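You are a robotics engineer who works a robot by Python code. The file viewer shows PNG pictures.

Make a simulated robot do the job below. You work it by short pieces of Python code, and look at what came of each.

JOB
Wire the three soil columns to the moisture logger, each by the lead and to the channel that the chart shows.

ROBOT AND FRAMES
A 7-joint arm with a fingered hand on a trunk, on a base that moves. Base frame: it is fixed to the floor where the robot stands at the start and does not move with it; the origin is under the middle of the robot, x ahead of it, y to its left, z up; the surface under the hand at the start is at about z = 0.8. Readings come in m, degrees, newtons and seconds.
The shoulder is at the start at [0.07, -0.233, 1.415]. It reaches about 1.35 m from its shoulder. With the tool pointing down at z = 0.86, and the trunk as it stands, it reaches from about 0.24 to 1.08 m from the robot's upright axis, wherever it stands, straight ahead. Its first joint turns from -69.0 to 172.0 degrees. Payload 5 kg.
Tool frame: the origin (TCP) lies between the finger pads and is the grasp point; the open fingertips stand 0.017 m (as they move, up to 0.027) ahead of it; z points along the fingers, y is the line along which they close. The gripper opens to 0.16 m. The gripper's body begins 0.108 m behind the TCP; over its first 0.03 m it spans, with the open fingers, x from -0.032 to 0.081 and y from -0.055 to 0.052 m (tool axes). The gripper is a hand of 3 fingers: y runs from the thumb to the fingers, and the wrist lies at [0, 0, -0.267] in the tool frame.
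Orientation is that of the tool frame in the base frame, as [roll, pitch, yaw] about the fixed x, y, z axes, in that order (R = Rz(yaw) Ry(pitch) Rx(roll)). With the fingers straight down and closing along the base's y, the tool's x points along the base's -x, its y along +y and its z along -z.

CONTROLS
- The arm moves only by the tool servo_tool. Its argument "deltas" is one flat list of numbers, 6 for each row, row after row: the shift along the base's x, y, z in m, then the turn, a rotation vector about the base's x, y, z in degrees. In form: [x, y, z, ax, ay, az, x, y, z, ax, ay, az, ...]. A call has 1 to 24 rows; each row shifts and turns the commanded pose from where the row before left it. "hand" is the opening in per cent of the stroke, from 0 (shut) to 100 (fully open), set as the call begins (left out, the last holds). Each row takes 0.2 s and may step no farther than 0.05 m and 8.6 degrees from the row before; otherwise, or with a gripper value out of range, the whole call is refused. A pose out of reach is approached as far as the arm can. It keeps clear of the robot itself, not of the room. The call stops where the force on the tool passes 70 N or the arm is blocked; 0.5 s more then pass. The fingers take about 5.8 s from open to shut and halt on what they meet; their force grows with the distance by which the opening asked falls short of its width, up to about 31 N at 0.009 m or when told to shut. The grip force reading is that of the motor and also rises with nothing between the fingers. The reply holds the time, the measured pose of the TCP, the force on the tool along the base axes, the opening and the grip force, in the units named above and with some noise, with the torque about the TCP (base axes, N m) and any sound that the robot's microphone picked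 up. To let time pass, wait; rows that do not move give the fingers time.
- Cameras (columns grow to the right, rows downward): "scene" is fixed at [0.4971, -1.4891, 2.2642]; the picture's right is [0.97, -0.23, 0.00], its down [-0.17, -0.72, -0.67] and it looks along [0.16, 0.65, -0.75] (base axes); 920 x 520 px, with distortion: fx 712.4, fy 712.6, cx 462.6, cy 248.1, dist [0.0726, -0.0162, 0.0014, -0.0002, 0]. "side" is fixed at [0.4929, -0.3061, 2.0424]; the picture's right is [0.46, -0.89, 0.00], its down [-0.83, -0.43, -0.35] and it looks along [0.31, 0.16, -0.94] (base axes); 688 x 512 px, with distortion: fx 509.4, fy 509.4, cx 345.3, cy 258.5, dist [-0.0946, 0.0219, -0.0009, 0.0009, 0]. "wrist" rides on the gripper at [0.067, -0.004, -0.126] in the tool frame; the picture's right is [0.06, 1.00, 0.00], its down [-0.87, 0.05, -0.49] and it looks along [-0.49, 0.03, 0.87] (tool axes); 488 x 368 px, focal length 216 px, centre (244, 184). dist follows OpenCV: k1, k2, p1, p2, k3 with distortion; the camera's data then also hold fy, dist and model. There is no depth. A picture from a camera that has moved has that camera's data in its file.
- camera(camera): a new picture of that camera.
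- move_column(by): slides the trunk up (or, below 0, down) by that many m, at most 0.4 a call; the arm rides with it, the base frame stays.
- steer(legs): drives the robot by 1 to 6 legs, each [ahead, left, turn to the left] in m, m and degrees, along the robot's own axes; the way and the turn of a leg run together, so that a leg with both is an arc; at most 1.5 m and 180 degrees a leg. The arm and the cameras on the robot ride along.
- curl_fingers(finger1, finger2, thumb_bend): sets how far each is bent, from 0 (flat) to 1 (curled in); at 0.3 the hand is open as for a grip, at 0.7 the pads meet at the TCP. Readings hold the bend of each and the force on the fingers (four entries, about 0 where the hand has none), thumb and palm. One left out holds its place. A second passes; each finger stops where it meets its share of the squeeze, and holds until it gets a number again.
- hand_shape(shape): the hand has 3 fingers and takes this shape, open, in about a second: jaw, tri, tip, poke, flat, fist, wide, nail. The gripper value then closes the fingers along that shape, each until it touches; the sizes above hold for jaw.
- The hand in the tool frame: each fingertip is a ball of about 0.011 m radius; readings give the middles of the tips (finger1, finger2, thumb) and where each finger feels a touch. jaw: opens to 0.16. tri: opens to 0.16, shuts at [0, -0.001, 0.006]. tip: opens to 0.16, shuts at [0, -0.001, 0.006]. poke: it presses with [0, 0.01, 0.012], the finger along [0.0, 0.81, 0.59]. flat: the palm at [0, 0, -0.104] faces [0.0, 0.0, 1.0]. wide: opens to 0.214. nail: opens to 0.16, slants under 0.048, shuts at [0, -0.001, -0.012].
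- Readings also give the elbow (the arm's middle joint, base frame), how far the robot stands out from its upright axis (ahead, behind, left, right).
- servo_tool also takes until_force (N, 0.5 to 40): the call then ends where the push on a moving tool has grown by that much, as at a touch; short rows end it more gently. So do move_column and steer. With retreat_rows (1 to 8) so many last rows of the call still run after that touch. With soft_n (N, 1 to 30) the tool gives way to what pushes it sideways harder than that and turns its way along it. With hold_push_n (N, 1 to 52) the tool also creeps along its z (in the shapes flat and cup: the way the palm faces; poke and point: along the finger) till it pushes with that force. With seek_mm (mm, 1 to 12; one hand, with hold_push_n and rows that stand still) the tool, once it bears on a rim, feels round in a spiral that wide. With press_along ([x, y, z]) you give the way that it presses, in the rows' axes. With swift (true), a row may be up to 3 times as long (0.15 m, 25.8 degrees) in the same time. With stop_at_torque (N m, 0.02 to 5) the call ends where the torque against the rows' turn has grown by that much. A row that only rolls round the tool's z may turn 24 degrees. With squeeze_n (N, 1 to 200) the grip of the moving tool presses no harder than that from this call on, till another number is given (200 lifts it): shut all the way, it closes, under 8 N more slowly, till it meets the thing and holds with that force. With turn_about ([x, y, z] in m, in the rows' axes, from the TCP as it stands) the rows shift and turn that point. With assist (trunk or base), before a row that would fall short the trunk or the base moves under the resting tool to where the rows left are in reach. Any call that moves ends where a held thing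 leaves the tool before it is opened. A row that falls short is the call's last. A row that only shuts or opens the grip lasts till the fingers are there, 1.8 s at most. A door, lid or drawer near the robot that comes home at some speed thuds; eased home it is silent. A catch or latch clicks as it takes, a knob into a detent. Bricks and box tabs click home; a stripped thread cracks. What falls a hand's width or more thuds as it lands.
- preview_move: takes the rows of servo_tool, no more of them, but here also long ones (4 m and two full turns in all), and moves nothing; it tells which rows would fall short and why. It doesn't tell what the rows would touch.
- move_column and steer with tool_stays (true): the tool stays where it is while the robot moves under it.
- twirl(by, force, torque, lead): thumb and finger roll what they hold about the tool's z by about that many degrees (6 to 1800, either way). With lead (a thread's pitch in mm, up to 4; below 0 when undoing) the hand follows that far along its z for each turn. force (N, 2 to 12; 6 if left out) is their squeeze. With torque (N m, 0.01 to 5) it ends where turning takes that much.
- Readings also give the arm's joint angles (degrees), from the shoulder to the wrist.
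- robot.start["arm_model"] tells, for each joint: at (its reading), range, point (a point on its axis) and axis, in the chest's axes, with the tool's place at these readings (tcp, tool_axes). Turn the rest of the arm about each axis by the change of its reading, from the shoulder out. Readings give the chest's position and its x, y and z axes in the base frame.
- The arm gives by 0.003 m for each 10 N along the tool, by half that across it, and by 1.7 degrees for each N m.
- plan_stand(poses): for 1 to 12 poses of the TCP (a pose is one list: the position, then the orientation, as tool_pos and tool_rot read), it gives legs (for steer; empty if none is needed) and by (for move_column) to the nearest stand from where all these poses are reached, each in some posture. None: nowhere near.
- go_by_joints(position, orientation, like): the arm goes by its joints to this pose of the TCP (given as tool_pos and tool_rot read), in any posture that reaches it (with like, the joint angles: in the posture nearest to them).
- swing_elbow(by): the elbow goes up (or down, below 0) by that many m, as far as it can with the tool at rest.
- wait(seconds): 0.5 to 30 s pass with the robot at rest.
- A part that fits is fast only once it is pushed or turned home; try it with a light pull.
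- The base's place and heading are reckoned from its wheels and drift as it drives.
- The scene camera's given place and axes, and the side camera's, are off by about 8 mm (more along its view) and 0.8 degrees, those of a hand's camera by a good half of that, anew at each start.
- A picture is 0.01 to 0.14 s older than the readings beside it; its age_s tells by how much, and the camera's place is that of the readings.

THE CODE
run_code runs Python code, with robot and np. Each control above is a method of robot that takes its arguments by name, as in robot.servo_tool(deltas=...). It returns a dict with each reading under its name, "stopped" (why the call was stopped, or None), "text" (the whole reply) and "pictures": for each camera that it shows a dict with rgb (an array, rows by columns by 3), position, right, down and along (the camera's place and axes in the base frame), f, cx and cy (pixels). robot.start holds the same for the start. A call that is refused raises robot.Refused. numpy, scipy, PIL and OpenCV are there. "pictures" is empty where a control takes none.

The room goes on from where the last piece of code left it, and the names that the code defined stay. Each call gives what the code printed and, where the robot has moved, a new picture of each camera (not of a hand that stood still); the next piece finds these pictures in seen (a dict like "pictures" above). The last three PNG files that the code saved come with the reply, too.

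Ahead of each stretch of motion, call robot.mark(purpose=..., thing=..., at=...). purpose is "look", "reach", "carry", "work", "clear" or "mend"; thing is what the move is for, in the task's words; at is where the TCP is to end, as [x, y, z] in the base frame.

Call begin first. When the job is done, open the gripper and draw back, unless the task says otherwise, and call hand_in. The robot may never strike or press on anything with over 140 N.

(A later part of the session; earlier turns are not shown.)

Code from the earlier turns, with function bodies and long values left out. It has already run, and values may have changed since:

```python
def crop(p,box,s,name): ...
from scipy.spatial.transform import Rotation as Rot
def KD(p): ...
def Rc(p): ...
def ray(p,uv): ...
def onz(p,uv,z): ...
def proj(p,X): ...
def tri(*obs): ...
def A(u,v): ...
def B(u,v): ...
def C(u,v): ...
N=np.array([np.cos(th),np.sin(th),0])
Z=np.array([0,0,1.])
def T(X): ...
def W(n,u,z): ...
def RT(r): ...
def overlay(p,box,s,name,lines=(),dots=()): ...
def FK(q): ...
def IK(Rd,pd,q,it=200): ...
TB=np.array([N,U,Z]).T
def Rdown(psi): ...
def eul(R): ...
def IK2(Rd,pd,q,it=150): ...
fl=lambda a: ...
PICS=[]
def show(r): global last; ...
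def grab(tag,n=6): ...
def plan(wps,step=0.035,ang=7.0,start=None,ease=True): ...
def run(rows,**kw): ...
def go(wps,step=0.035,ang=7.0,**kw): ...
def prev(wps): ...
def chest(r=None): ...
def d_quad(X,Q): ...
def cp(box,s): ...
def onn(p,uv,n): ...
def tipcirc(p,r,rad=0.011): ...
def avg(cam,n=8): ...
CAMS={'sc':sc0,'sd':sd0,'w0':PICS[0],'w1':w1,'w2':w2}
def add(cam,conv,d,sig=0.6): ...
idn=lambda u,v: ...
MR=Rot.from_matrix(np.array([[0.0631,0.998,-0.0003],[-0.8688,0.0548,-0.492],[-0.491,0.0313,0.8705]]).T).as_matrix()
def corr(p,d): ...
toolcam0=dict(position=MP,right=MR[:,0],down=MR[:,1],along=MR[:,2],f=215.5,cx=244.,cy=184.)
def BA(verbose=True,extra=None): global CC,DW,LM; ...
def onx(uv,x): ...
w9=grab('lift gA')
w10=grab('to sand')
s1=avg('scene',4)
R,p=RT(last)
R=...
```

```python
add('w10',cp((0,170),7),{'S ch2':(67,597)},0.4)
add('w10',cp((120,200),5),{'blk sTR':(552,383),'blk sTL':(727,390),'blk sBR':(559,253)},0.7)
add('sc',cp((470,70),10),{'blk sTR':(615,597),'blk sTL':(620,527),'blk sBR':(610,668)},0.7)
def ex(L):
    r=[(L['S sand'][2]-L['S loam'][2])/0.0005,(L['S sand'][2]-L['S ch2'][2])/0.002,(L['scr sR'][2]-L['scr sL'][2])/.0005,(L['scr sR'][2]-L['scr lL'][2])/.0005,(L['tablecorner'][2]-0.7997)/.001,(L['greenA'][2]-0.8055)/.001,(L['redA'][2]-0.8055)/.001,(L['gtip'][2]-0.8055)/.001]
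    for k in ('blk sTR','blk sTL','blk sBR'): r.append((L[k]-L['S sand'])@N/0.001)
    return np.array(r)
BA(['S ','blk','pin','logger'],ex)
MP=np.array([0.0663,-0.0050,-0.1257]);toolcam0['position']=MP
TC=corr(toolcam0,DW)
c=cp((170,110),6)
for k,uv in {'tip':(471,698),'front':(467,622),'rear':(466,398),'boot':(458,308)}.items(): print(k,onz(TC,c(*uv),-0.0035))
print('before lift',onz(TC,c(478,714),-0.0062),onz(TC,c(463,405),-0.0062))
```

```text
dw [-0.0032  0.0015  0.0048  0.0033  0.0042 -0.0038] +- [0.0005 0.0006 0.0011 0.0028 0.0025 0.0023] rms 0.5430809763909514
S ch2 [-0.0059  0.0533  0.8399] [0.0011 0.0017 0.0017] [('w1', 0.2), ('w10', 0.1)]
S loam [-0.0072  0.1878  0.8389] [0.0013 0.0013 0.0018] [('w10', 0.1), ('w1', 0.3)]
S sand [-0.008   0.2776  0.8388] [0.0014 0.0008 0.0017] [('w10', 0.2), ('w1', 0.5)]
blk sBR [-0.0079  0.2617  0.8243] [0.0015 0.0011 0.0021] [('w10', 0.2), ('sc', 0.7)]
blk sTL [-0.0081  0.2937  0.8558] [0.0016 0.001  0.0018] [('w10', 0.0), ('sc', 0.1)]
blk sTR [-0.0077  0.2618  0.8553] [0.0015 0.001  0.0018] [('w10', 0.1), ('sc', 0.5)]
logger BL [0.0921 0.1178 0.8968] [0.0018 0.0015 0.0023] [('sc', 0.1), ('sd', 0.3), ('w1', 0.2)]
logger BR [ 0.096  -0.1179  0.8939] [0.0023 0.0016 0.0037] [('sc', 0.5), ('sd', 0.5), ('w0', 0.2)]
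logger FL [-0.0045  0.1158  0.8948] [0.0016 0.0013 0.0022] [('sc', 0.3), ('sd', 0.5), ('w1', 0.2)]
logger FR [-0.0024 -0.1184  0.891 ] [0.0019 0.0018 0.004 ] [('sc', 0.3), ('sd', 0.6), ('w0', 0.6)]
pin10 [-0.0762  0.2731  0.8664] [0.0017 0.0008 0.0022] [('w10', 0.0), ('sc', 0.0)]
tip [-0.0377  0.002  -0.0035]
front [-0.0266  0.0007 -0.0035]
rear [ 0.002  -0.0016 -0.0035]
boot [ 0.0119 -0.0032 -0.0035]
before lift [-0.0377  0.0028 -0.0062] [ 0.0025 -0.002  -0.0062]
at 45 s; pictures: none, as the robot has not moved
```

```python
NI=TB@np.array([np.cos(np.radians(0.7)),np.sin(np.radians(0.7)),0]);UI=np.cross(Z,NI)
tipT=np.array([-0.038,0.002,-0.003])
Rg=Rdown(174.7)
robot.mark(purpose='carry',thing='green lead',at=fl(LM['S sand']-Rg@tipT))
r=go([(LM['S sand']-0.008*NI-Rg@tipT,Rg)],step=0.018)
w11=grab('pre sand');print(last['fingertips'])
cw=corr(w11,DW)
overlay(cw,(200,170,300,280),9,'a.png',[],[(LM['S sand'],(255,0,0))])
s11=avg('scene',6);overlay(corr(s11,np.zeros(6))|{k:CC['sc'][k] for k in ('position','right','down','along')},(495,100,565,160),15,'c.png',[([LM['S sand']-0.05*NI,LM['S sand']],(255,0,0))])
```

```text
t 46.5 T [-0.0547  0.2795  0.8353] rot [179.8, 0.0, 153.5] F(n,u,z) [-0.2 -0.1  0. ] gap 0.0026 grip 4.6 stop None
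   q [88.3, 27.3, -115.4, 97.0, -64.1, -4.8, 96.4] ff [1.7, 1.5, 0.1, 0.0, 3.8, 0.1] {'touch': [[0.0119, 0.0007, -0.0039], [-0.0183, 0.0063, -0.0051], [0.001, -0.0063, -0.0054]], "joints allow a turn about the tool's z of": [80.0, -280.0]}
[[0.0149, 0.0081, -0.0104], [-0.0148, 0.0144, -0.0115], [0.0004, -0.0147, -0.0128]]
at 46 s; pictures: scene, wrist, side, a.png, c.png
```

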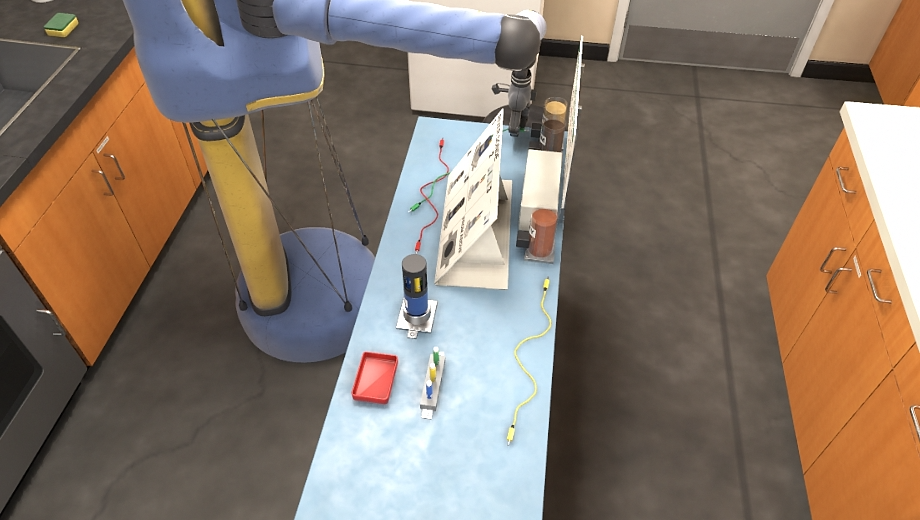

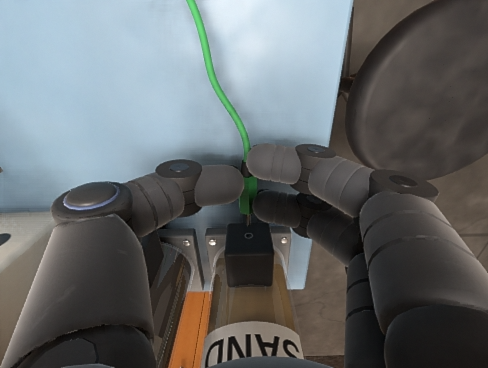

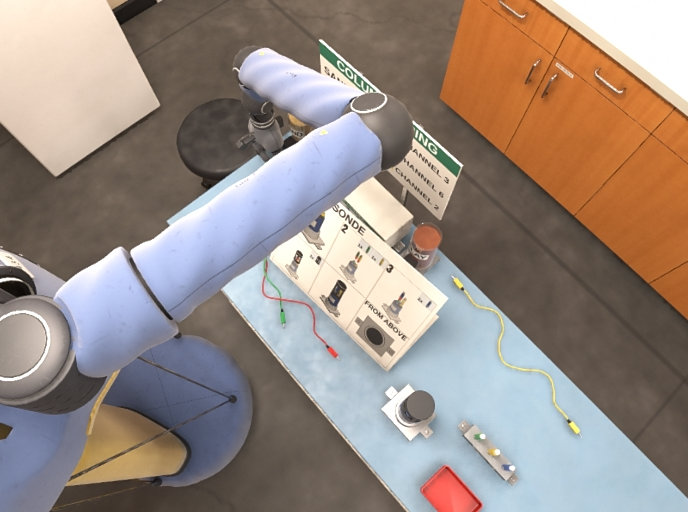

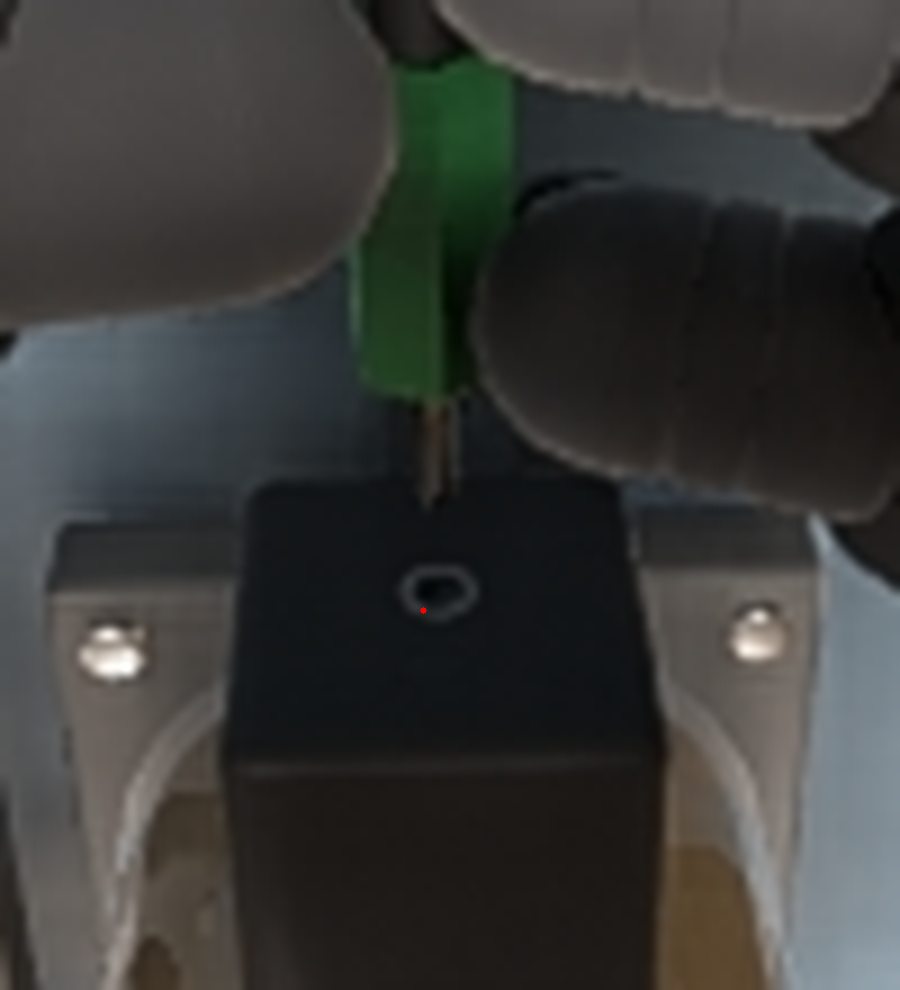

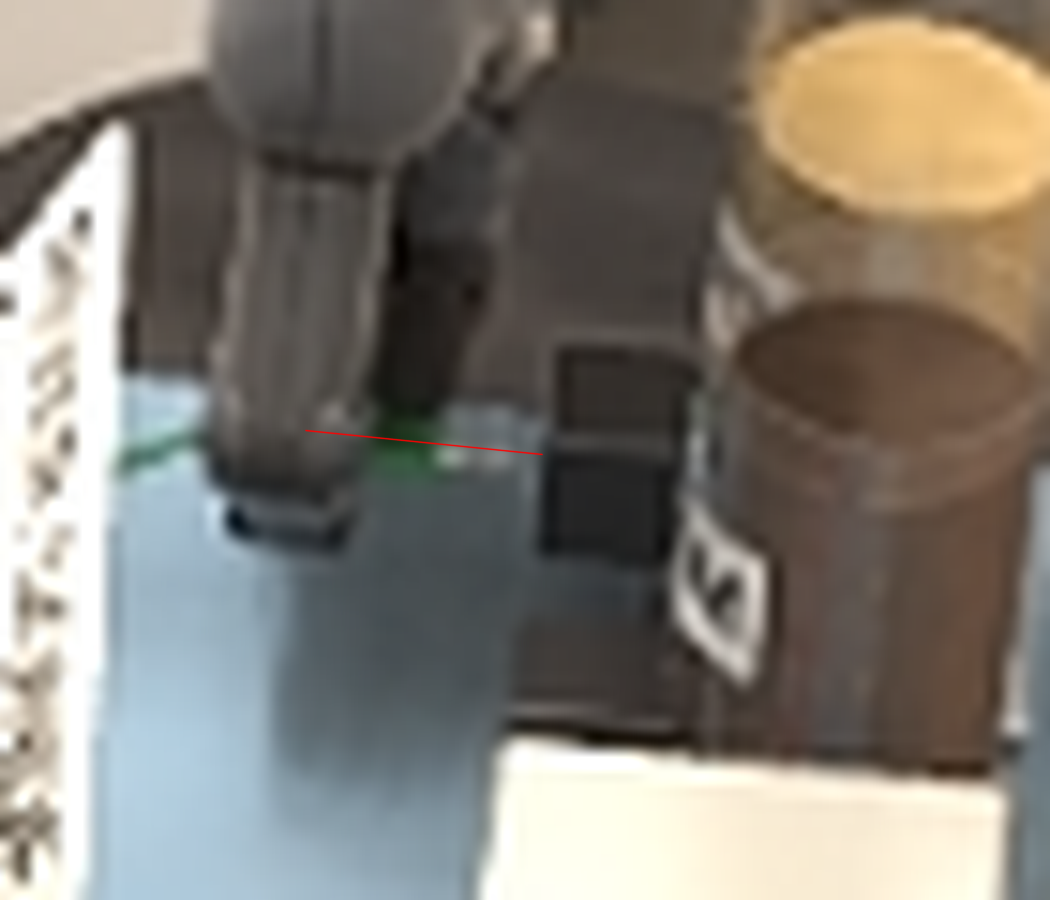

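```python
def line(d,n): return np.tile(np.r_[np.asarray(d)/n,0,0,0],(n,1))
robot.mark(purpose='work',thing='green lead',at=fl(LM['S sand']+0.013*NI-Rg@tipT))
r=run(np.vstack([line(0.004*NI+0.001*Z,2),line(0.012*NI,8)]),until_force=2.0)
w12=grab('touch sand');print(last['fingertips'],last['torque'])
crop(w12,(200,170,300,280),9,'a.png')
s11=avg('scene',6);crop(s11,(495,100,565,160),15,'c.png')
```

```text
t 48.1 T [-0.0473  0.2804  0.8352] rot [179.8, 0.1, 153.5] F(n,u,z) [ 0.3 -0.8 -0.7] gap 0.0025 grip 5.1 stop stopped in row 6: the force on the tool changed by as much as was asked; the commanded pose now lies on the row's line, as far along as the tool got
   q [88.3, 27.3, -115.2, 96.1, -64.1, -4.6, 95.7] ff [2.4, 1.3, 0.0, 0.1, 4.1, 0.0] {'touch': [[0.0114, -0.0006, -0.0038], [-0.0183, 0.0059, -0.0053], [0.0019, -0.0053, -0.0045]], "joints allow a turn about the tool's z of": [80.0, -280.0], 'stopped in row 6': "the force on the tool changed by as much as was asked; the commanded pose now lies on the row's line, as far along as the tool got"}
[[0.0149, 0.0081, -0.0104], [-0.0152, 0.0144, -0.0114], [0.0004, -0.0147, -0.0128]] [0.0, 0.01, -0.01]
at 48 s; pictures: scene, wrist, side, a.png, c.png
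```

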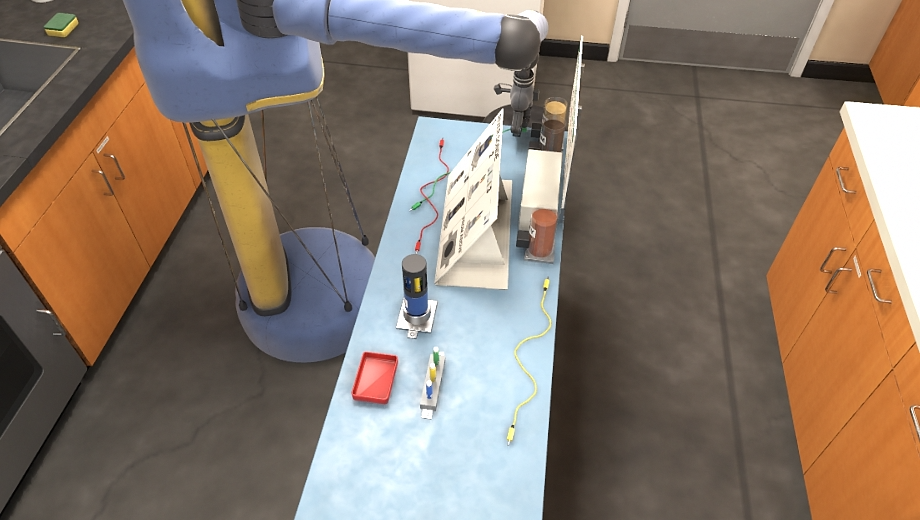

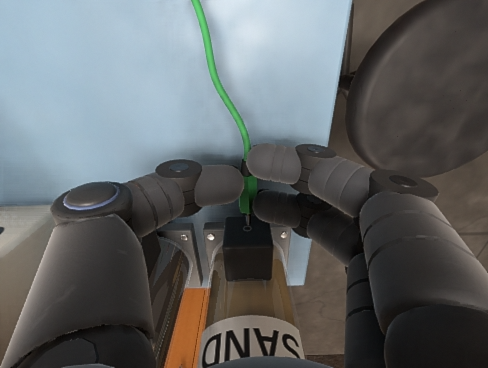

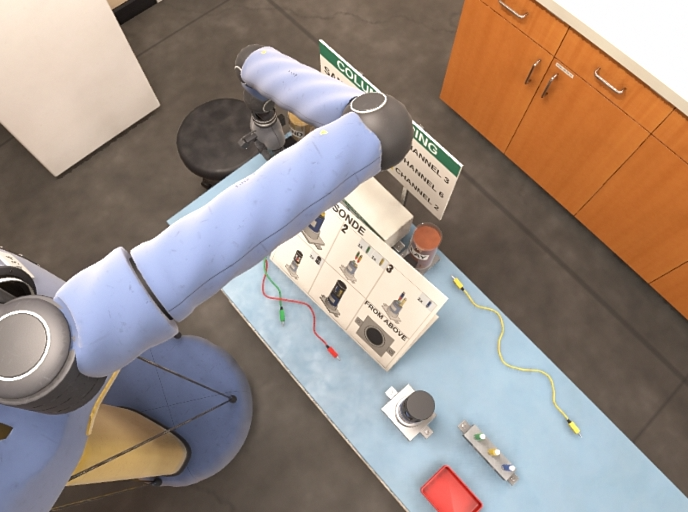

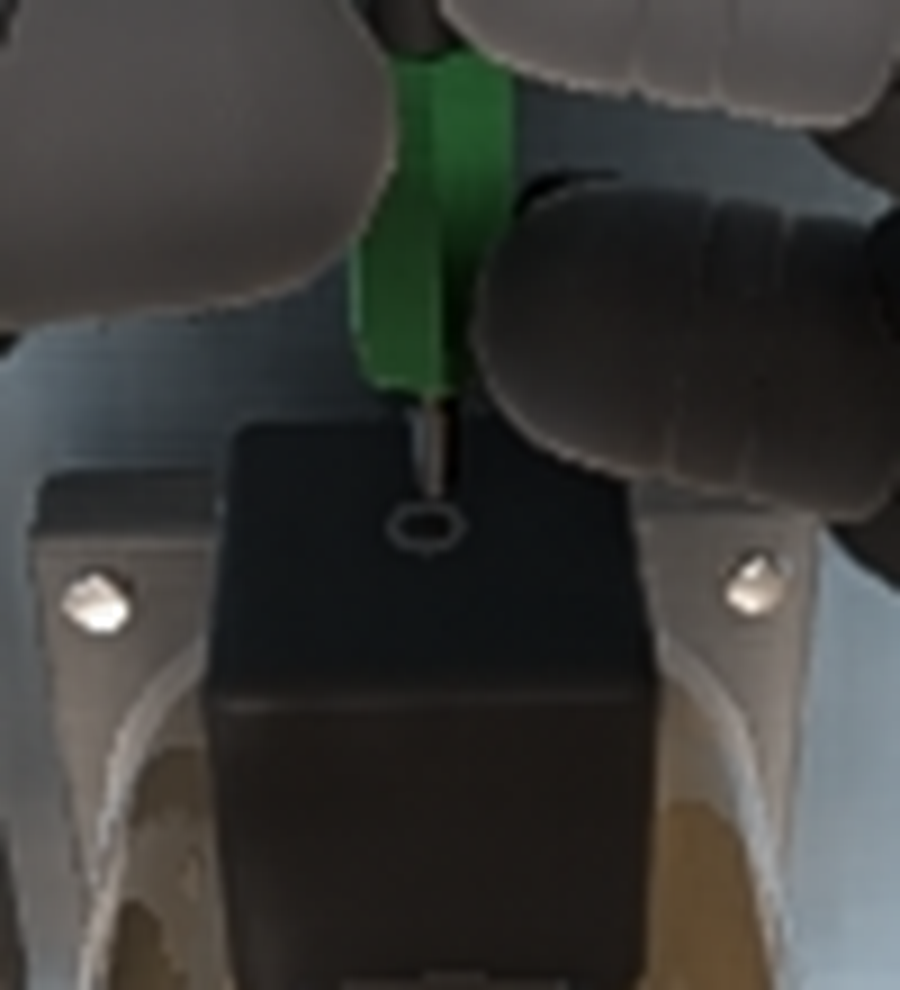

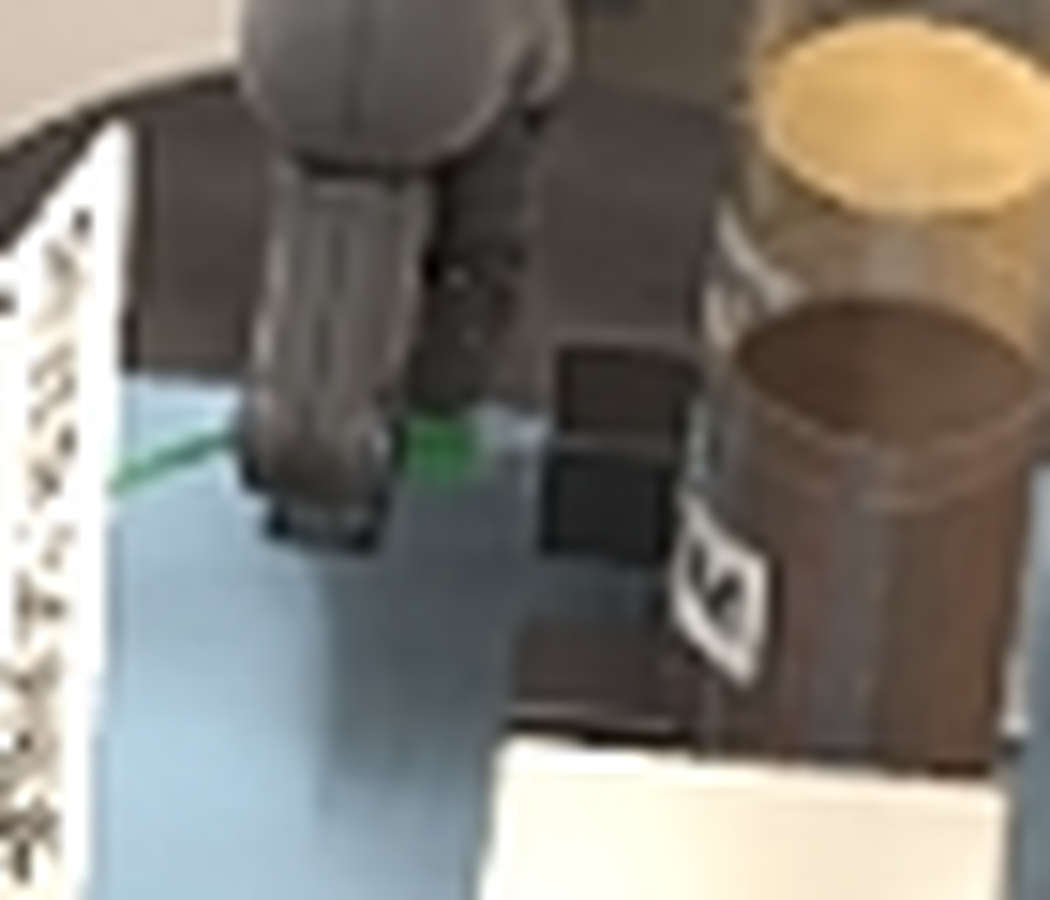

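```python
r=run(np.vstack([line(-0.0005*NI+0.003*Z-0.0006*UI,2),line(0.009*NI,6)]),until_force=2.5)
w13=grab('in sand');print(last['fingertips'],last['torque'])
crop(w13,(200,170,300,280),9,'a.png')
s11=avg('scene',6);crop(s11,(495,100,565,160),15,'c.png')
```

```text
t 50.1 T [-0.0445  0.2814  0.8392] rot [179.8, 0.1, 153.5] F(n,u,z) [ 0.3  0.1 -0.5] gap 0.0021 grip 4.9 stop stopped in row 8: the force on the tool changed by as much as was asked; the commanded pose now lies on the row's line, as far along as the tool got
   q [88.5, 27.3, -114.9, 95.8, -64.5, -4.2, 95.4] ff [2.5, 1.0, 0.0, 0.1, 4.7, 0.0] {'touch': [[0.0114, 0.0005, -0.0031], [-0.0218, 0.0057, -0.0036], [0.0016, -0.0057, -0.005]], "joints allow a turn about the tool's z of": [80.0, -280.0], 'stopped in row 8': "the force on the tool changed by as much as was asked; the commanded pose now lies on the row's line, as far along as the tool got"}
[[0.0149, 0.0081, -0.0104], [-0.0151, 0.0127, -0.0107], [0.0004, -0.0147, -0.0128]] [0.02, 0.01, -0.02]
at 50 s; pictures: scene, wrist, side, a.png, c.png
```

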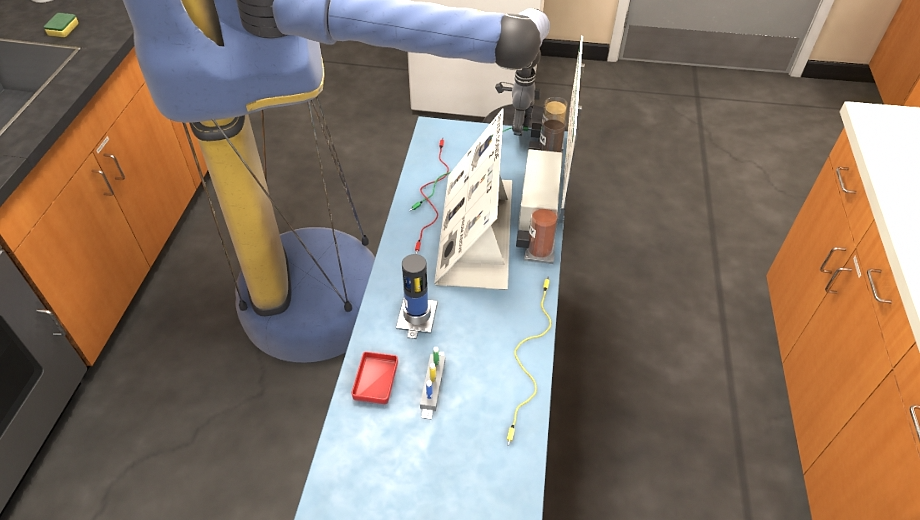

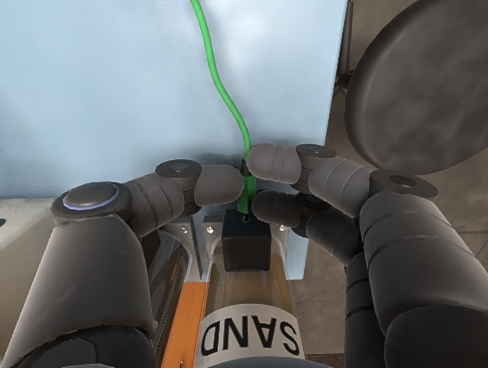

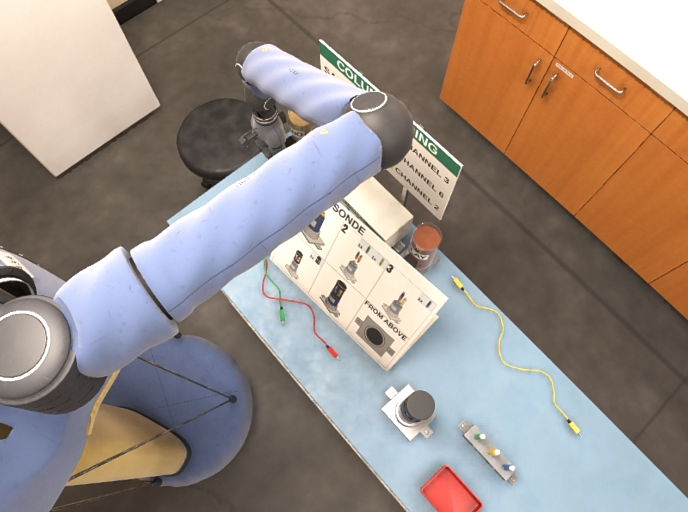

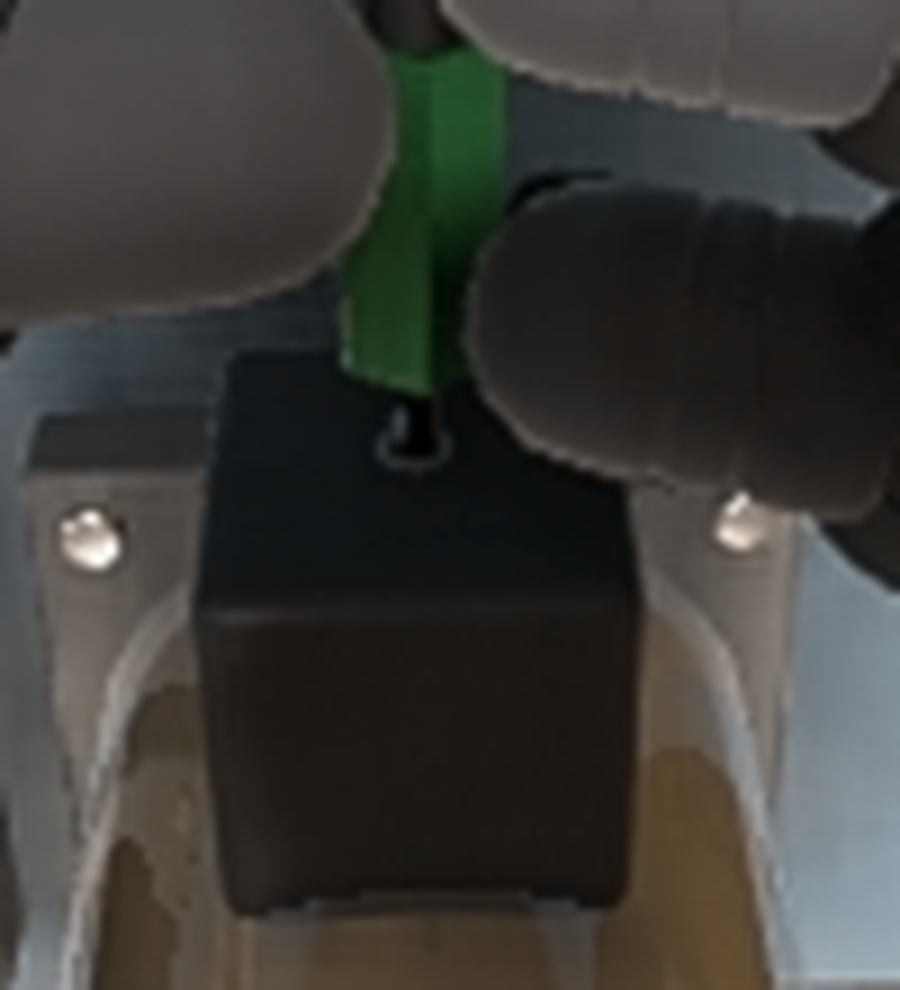

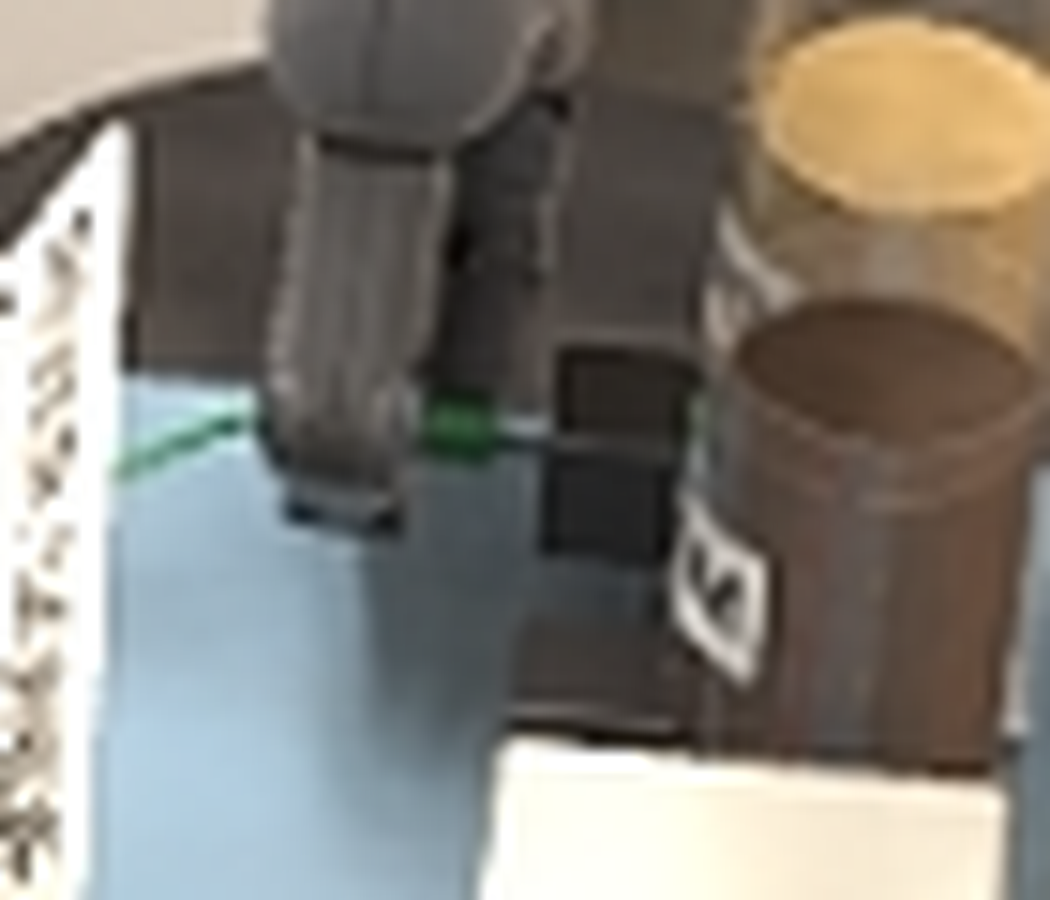

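```python
r=run(np.vstack([line(0.003*NI-0.0008*UI,2),line(0.009*NI,6)]),until_force=5)
w14=grab('in sand 2');print(last['fingertips'],last['torque'])
crop(w14,(200,170,300,280),9,'a.png')
s11=avg('scene',6);crop(s11,(495,100,565,160),15,'c.png')
```

```text
t 52.2 T [-0.0354  0.2809  0.8385] rot [179.8, 0.1, 153.5] F(n,u,z) [ 2.6  0.2 -0.4] gap 0.0021 grip 4.9 stop stopped in row 8: the force on the tool changed by as much as was asked; the commanded pose now lies on the row's line, as far along as the tool got
   q [88.3, 27.4, -114.8, 94.8, -64.5, -3.9, 94.5] ff [3.8, 1.3, 0.0, 0.1, 4.8, 0.0] {'touch': [[0.011, 0.0006, -0.0034], [-0.0187, 0.0056, -0.0049], [0.0037, -0.0071, -0.0032]], "joints allow a turn about the tool's z of": [80.0, -280.0], 'stopped in row 8': "the force on the tool changed by as much as was asked; the commanded pose now lies on the row's line, as far along as the tool got"}
[[0.0149, 0.0081, -0.0104], [-0.0143, 0.0147, -0.0125], [0.0004, -0.0147, -0.0128]] [-0.02, 0.03, 0.0]
at 52 s; pictures: scene, wrist, side, a.png, c.png
```

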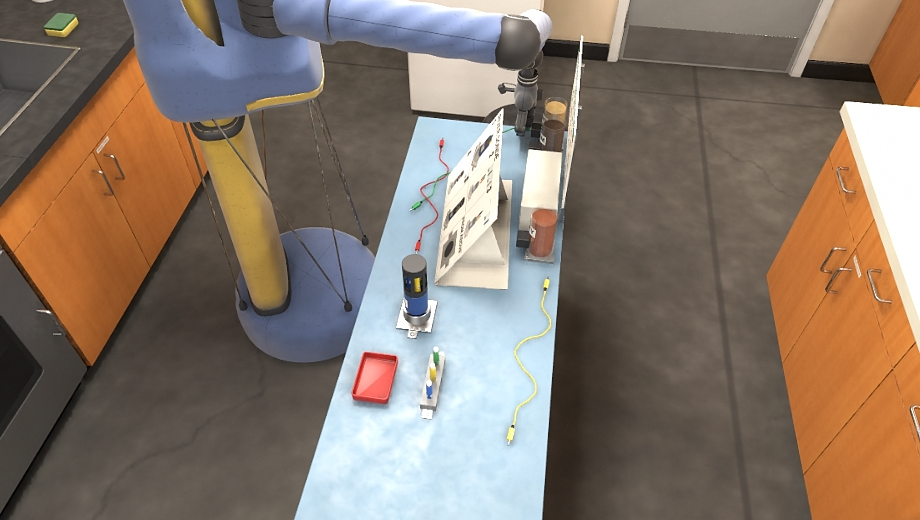

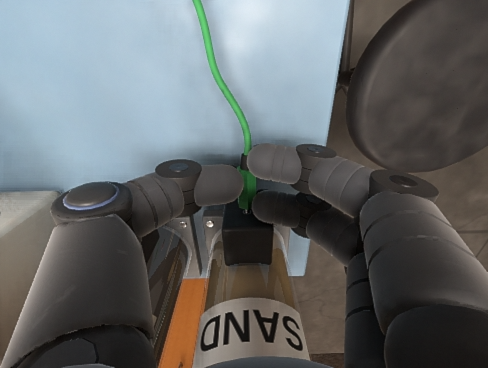

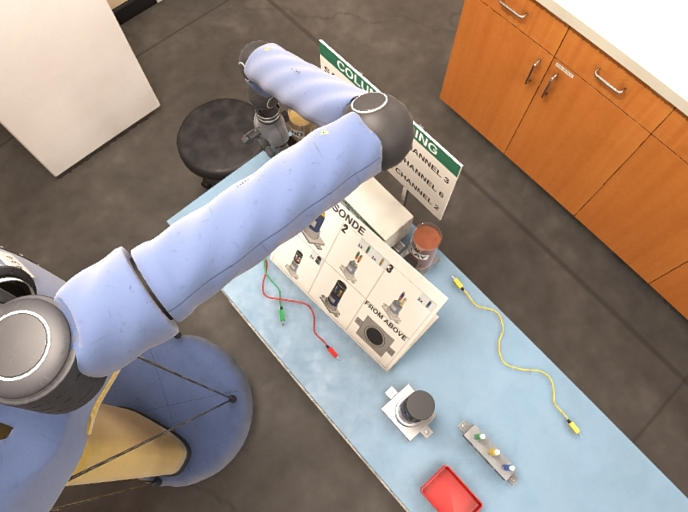

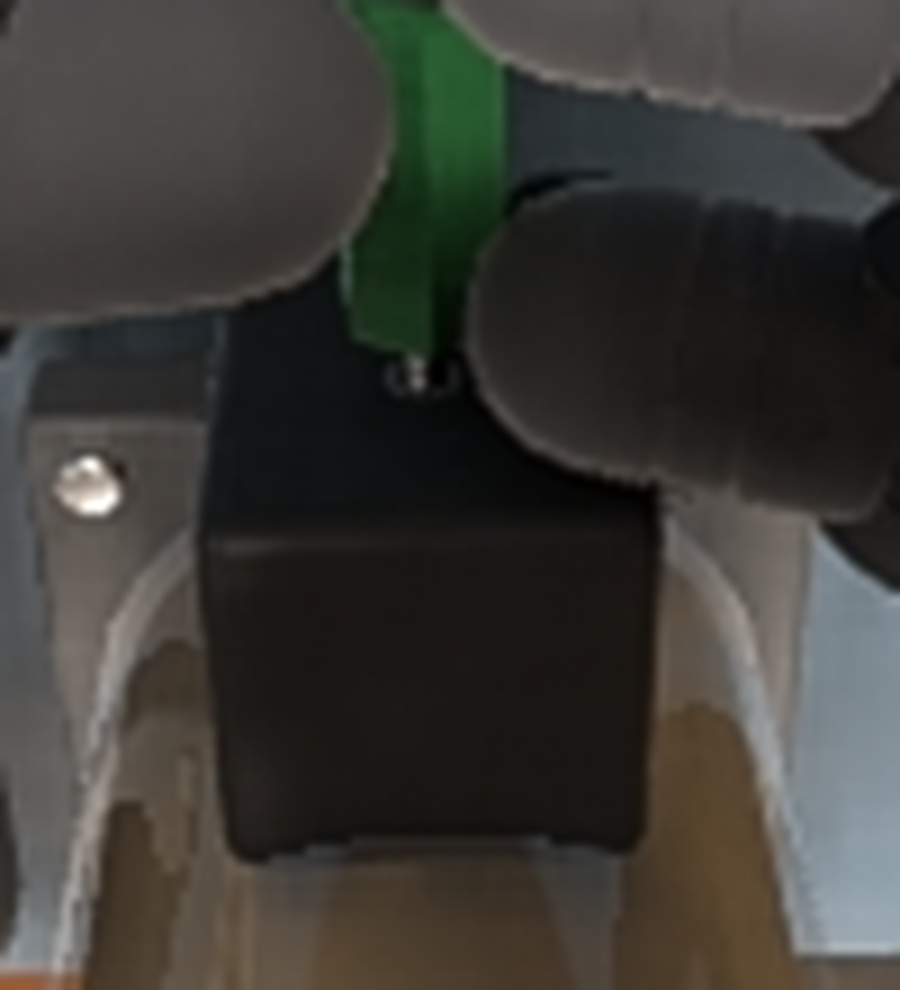

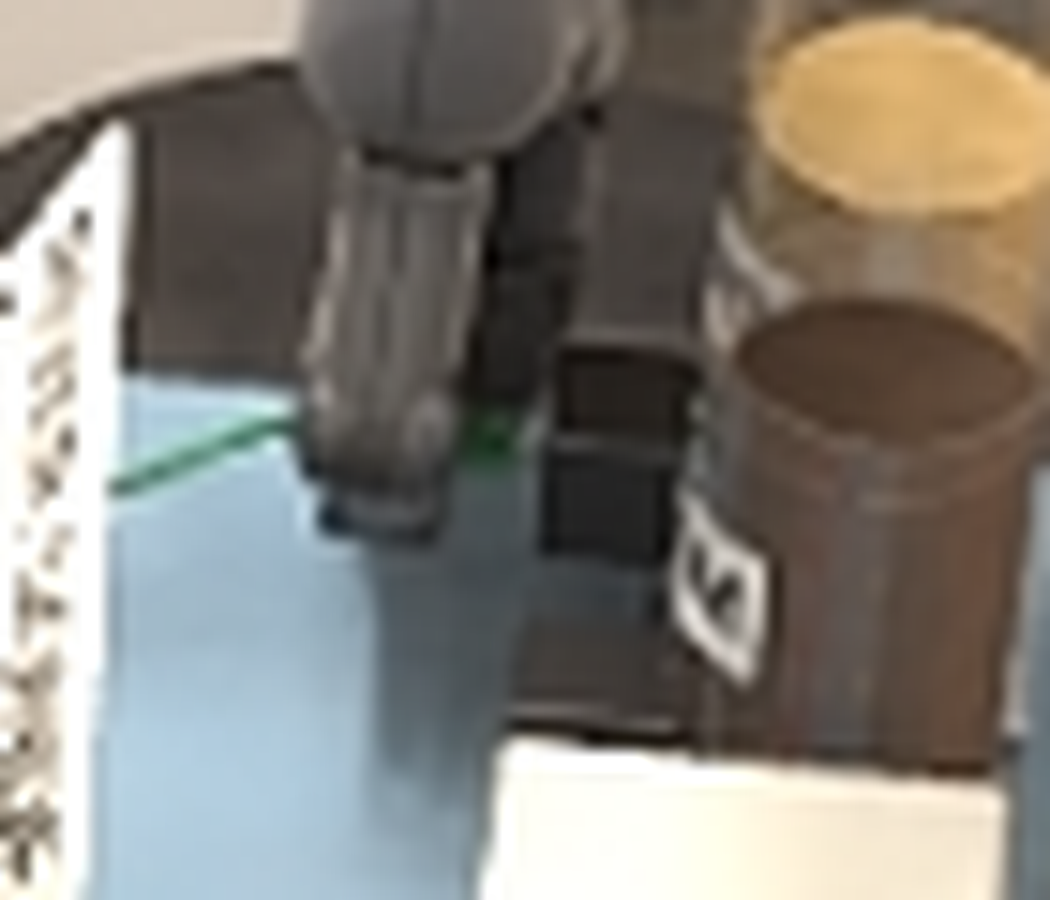

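```python
c=cp((200,170),9);R,p=RT(last)
hT=onz(TC,c(423,378),-0.003);fT=onz(TC,c(428,355),-0.009);print(hT,fT,T(p+R@hT))
Ss=p+R@hT;gap=fT[0]-hT[0]
Rp=Rdown(182)
robot.mark(purpose='work',thing='green lead',at=fl(Ss-0.028*NI-0.012*Z))
r=run(np.zeros((1,6)),hand=11)
r=go([(Ss-(gap+0.028)*NI-0.012*Z,Rp)],step=0.005,ang=3)
w15=grab('regrip sand');print(last['fingertips'],last['torque'])
crop(w15,(190,140,310,280),7,'a.png')
s11=avg('scene',6);crop(s11,(495,100,565,160),15,'c.png')
```

```text
[-0.0256  0.     -0.003 ] [-0.0191 -0.0002 -0.009 ] [-0.0099  0.2787  0.8415]
t 53.2 T [-0.0356  0.2794  0.8388] rot [179.8, 0.1, 153.5] F(n,u,z) [0.1 0.3 0.6] gap 0.0158 grip 0.0 stop None
   q [88.4, 27.4, -114.8, 94.9, -64.5, -3.9, 94.5] ff [0.1, 0.1, 0.0, 0.1, 0.1, 0.1] {'mean force': [0.65, -0.15, -0.48], "joints allow a turn about the tool's z of": [80.0, -280.0]}
t 54.5 T [-0.0451  0.279   0.8296] rot [-180.0, -0.1, 160.1] F(n,u,z) [-0.2  0.6 -0.7] gap 0.0163 grip 0.0 stop None
   q [88.1, 27.1, -115.7, 95.4, -63.8, -4.2, 88.8] ff [0.0, 0.1, 0.1, 0.0, 0.0, 0.0] {"joints allow a turn about the tool's z of": [90.0, -270.0]}
[[0.0155, 0.0192, -0.0116], [-0.0147, 0.0191, -0.0131], [0.0001, -0.0211, -0.0134]] [0.0, -0.04, -0.02]
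at 55 s; pictures: scene, wrist, side, a.png, c.png
```

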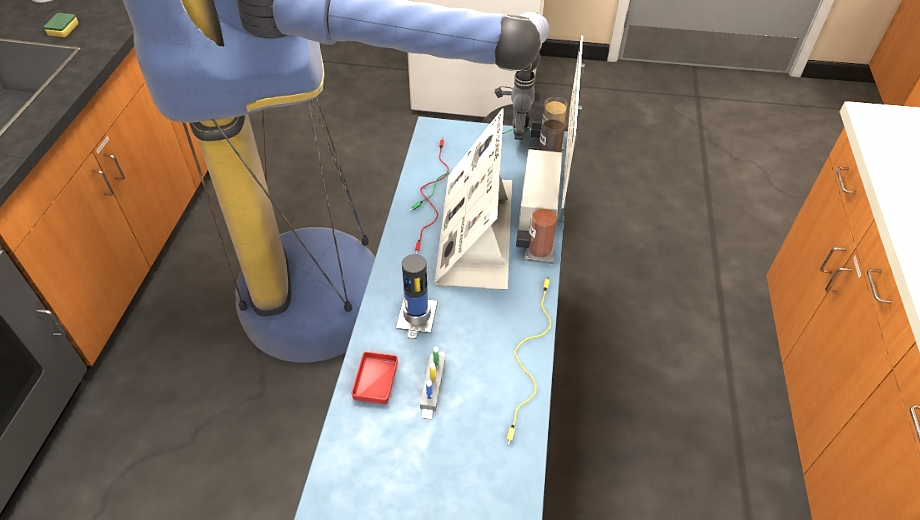

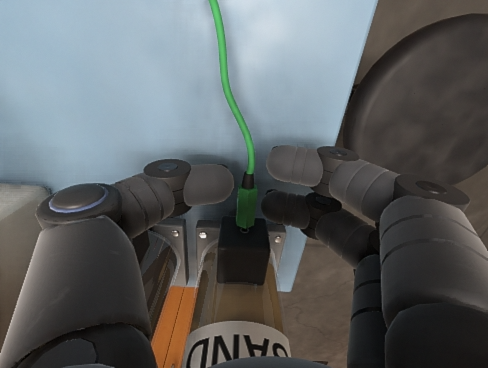

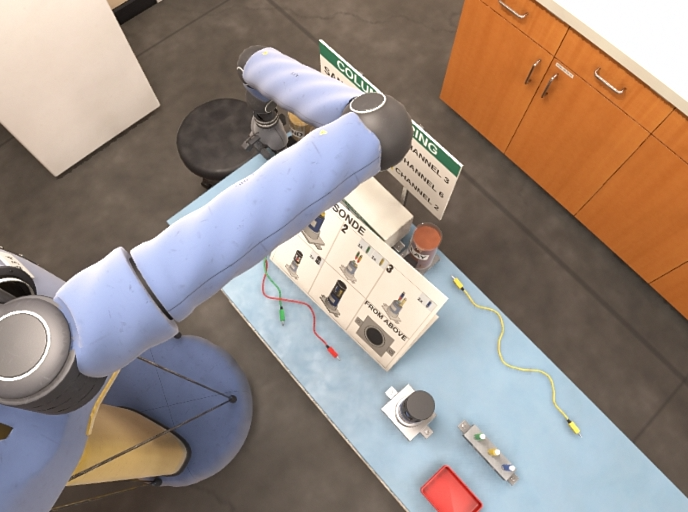

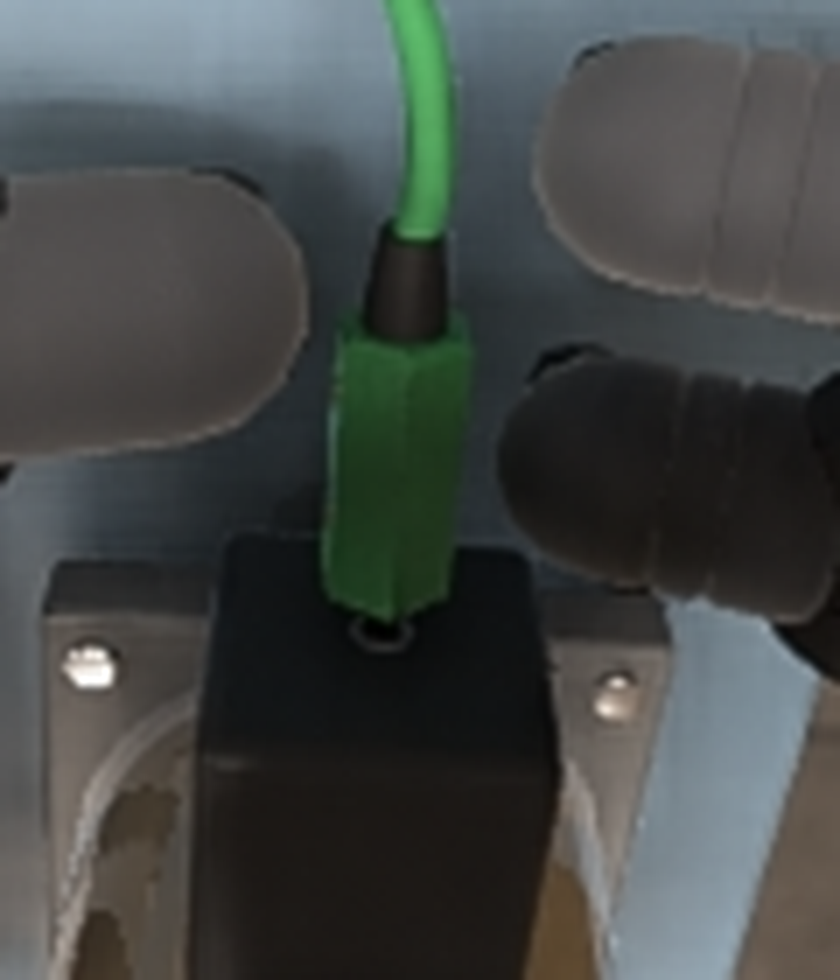

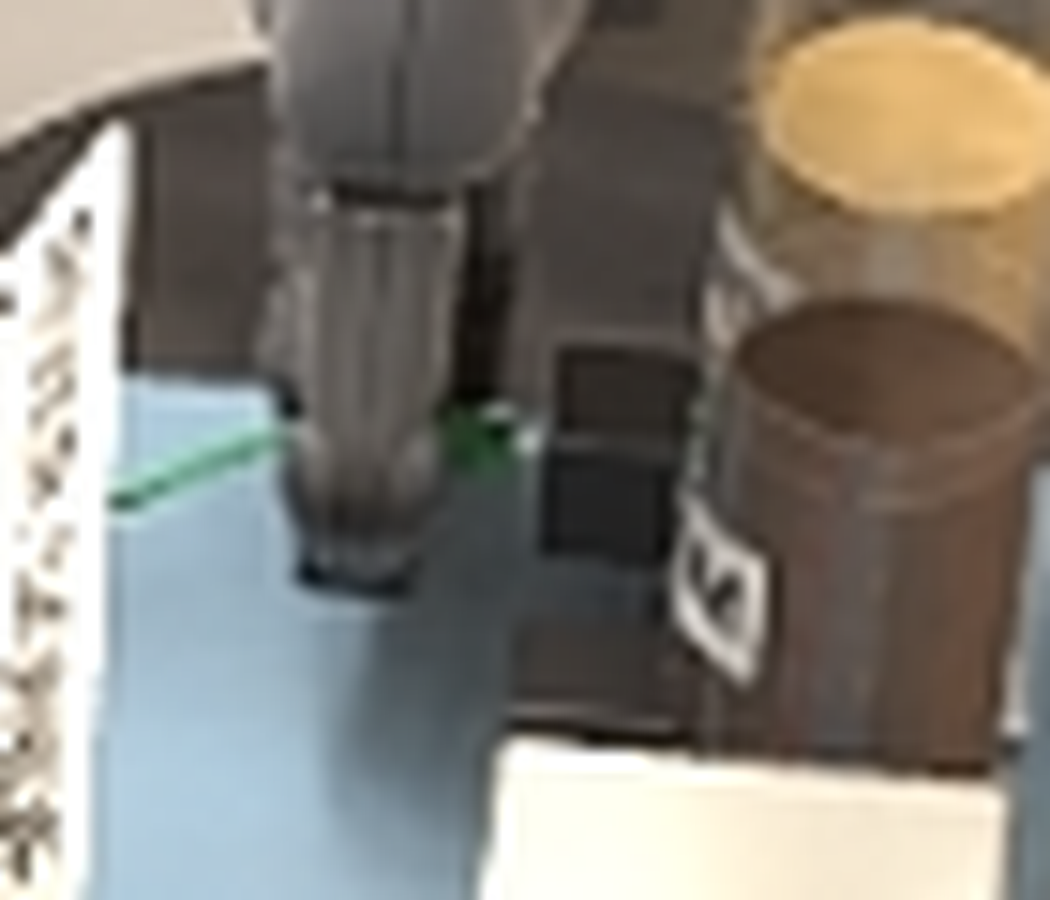

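```python
c=cp((190,140),7)
for k,(uv,z) in {'rear':((406,322),-.012),'boot':((416,228),-.012),'hole':((383,633),-.012),'front top':((390,623),-.0183),'rear top':((408,357),-.0183)}.items(): print(k,onz(TC,c(*uv),z))
r=run(np.zeros((4,6)),hand=0,squeeze_n=16)
w16=grab('regrip sand2');print(last['fingertips'],last['torque'])
crop(w16,(190,140,310,280),7,'a.png')
```

```text
rear [-0.0001 -0.0014 -0.012 ]
boot [ 0.0087 -0.0012 -0.012 ]
hole [-0.0342 -0.001  -0.012 ]
front top [-0.0275 -0.0008 -0.0183]
rear top [ 0.0003 -0.0014 -0.0183]
t 56.7 T [-0.0451  0.2787  0.8299] rot [180.0, -0.2, 160.0] F(n,u,z) [ 0.2 -0.5  0.6] gap 0.0028 grip 16.4 stop None
   q [88.1, 27.1, -115.6, 95.4, -63.8, -4.2, 88.9] ff [1.2, 5.8, 0.1, 0.0, 14.6, 0.0] {'mean force': [-0.18, -0.44, 0.26], 'touch': [[0.0072, 0.0026, -0.0107], [-0.0144, 0.0063, -0.01], [-0.002, -0.0074, -0.011]], "joints allow a turn about the tool's z of": [90.0, -270.0]}
[[0.0152, 0.0064, -0.0113], [-0.0144, 0.0141, -0.0123], [-0.0004, -0.0147, -0.0134]] [0.0, -0.03, -0.04]
at 57 s; pictures: scene, wrist, side, a.png
```

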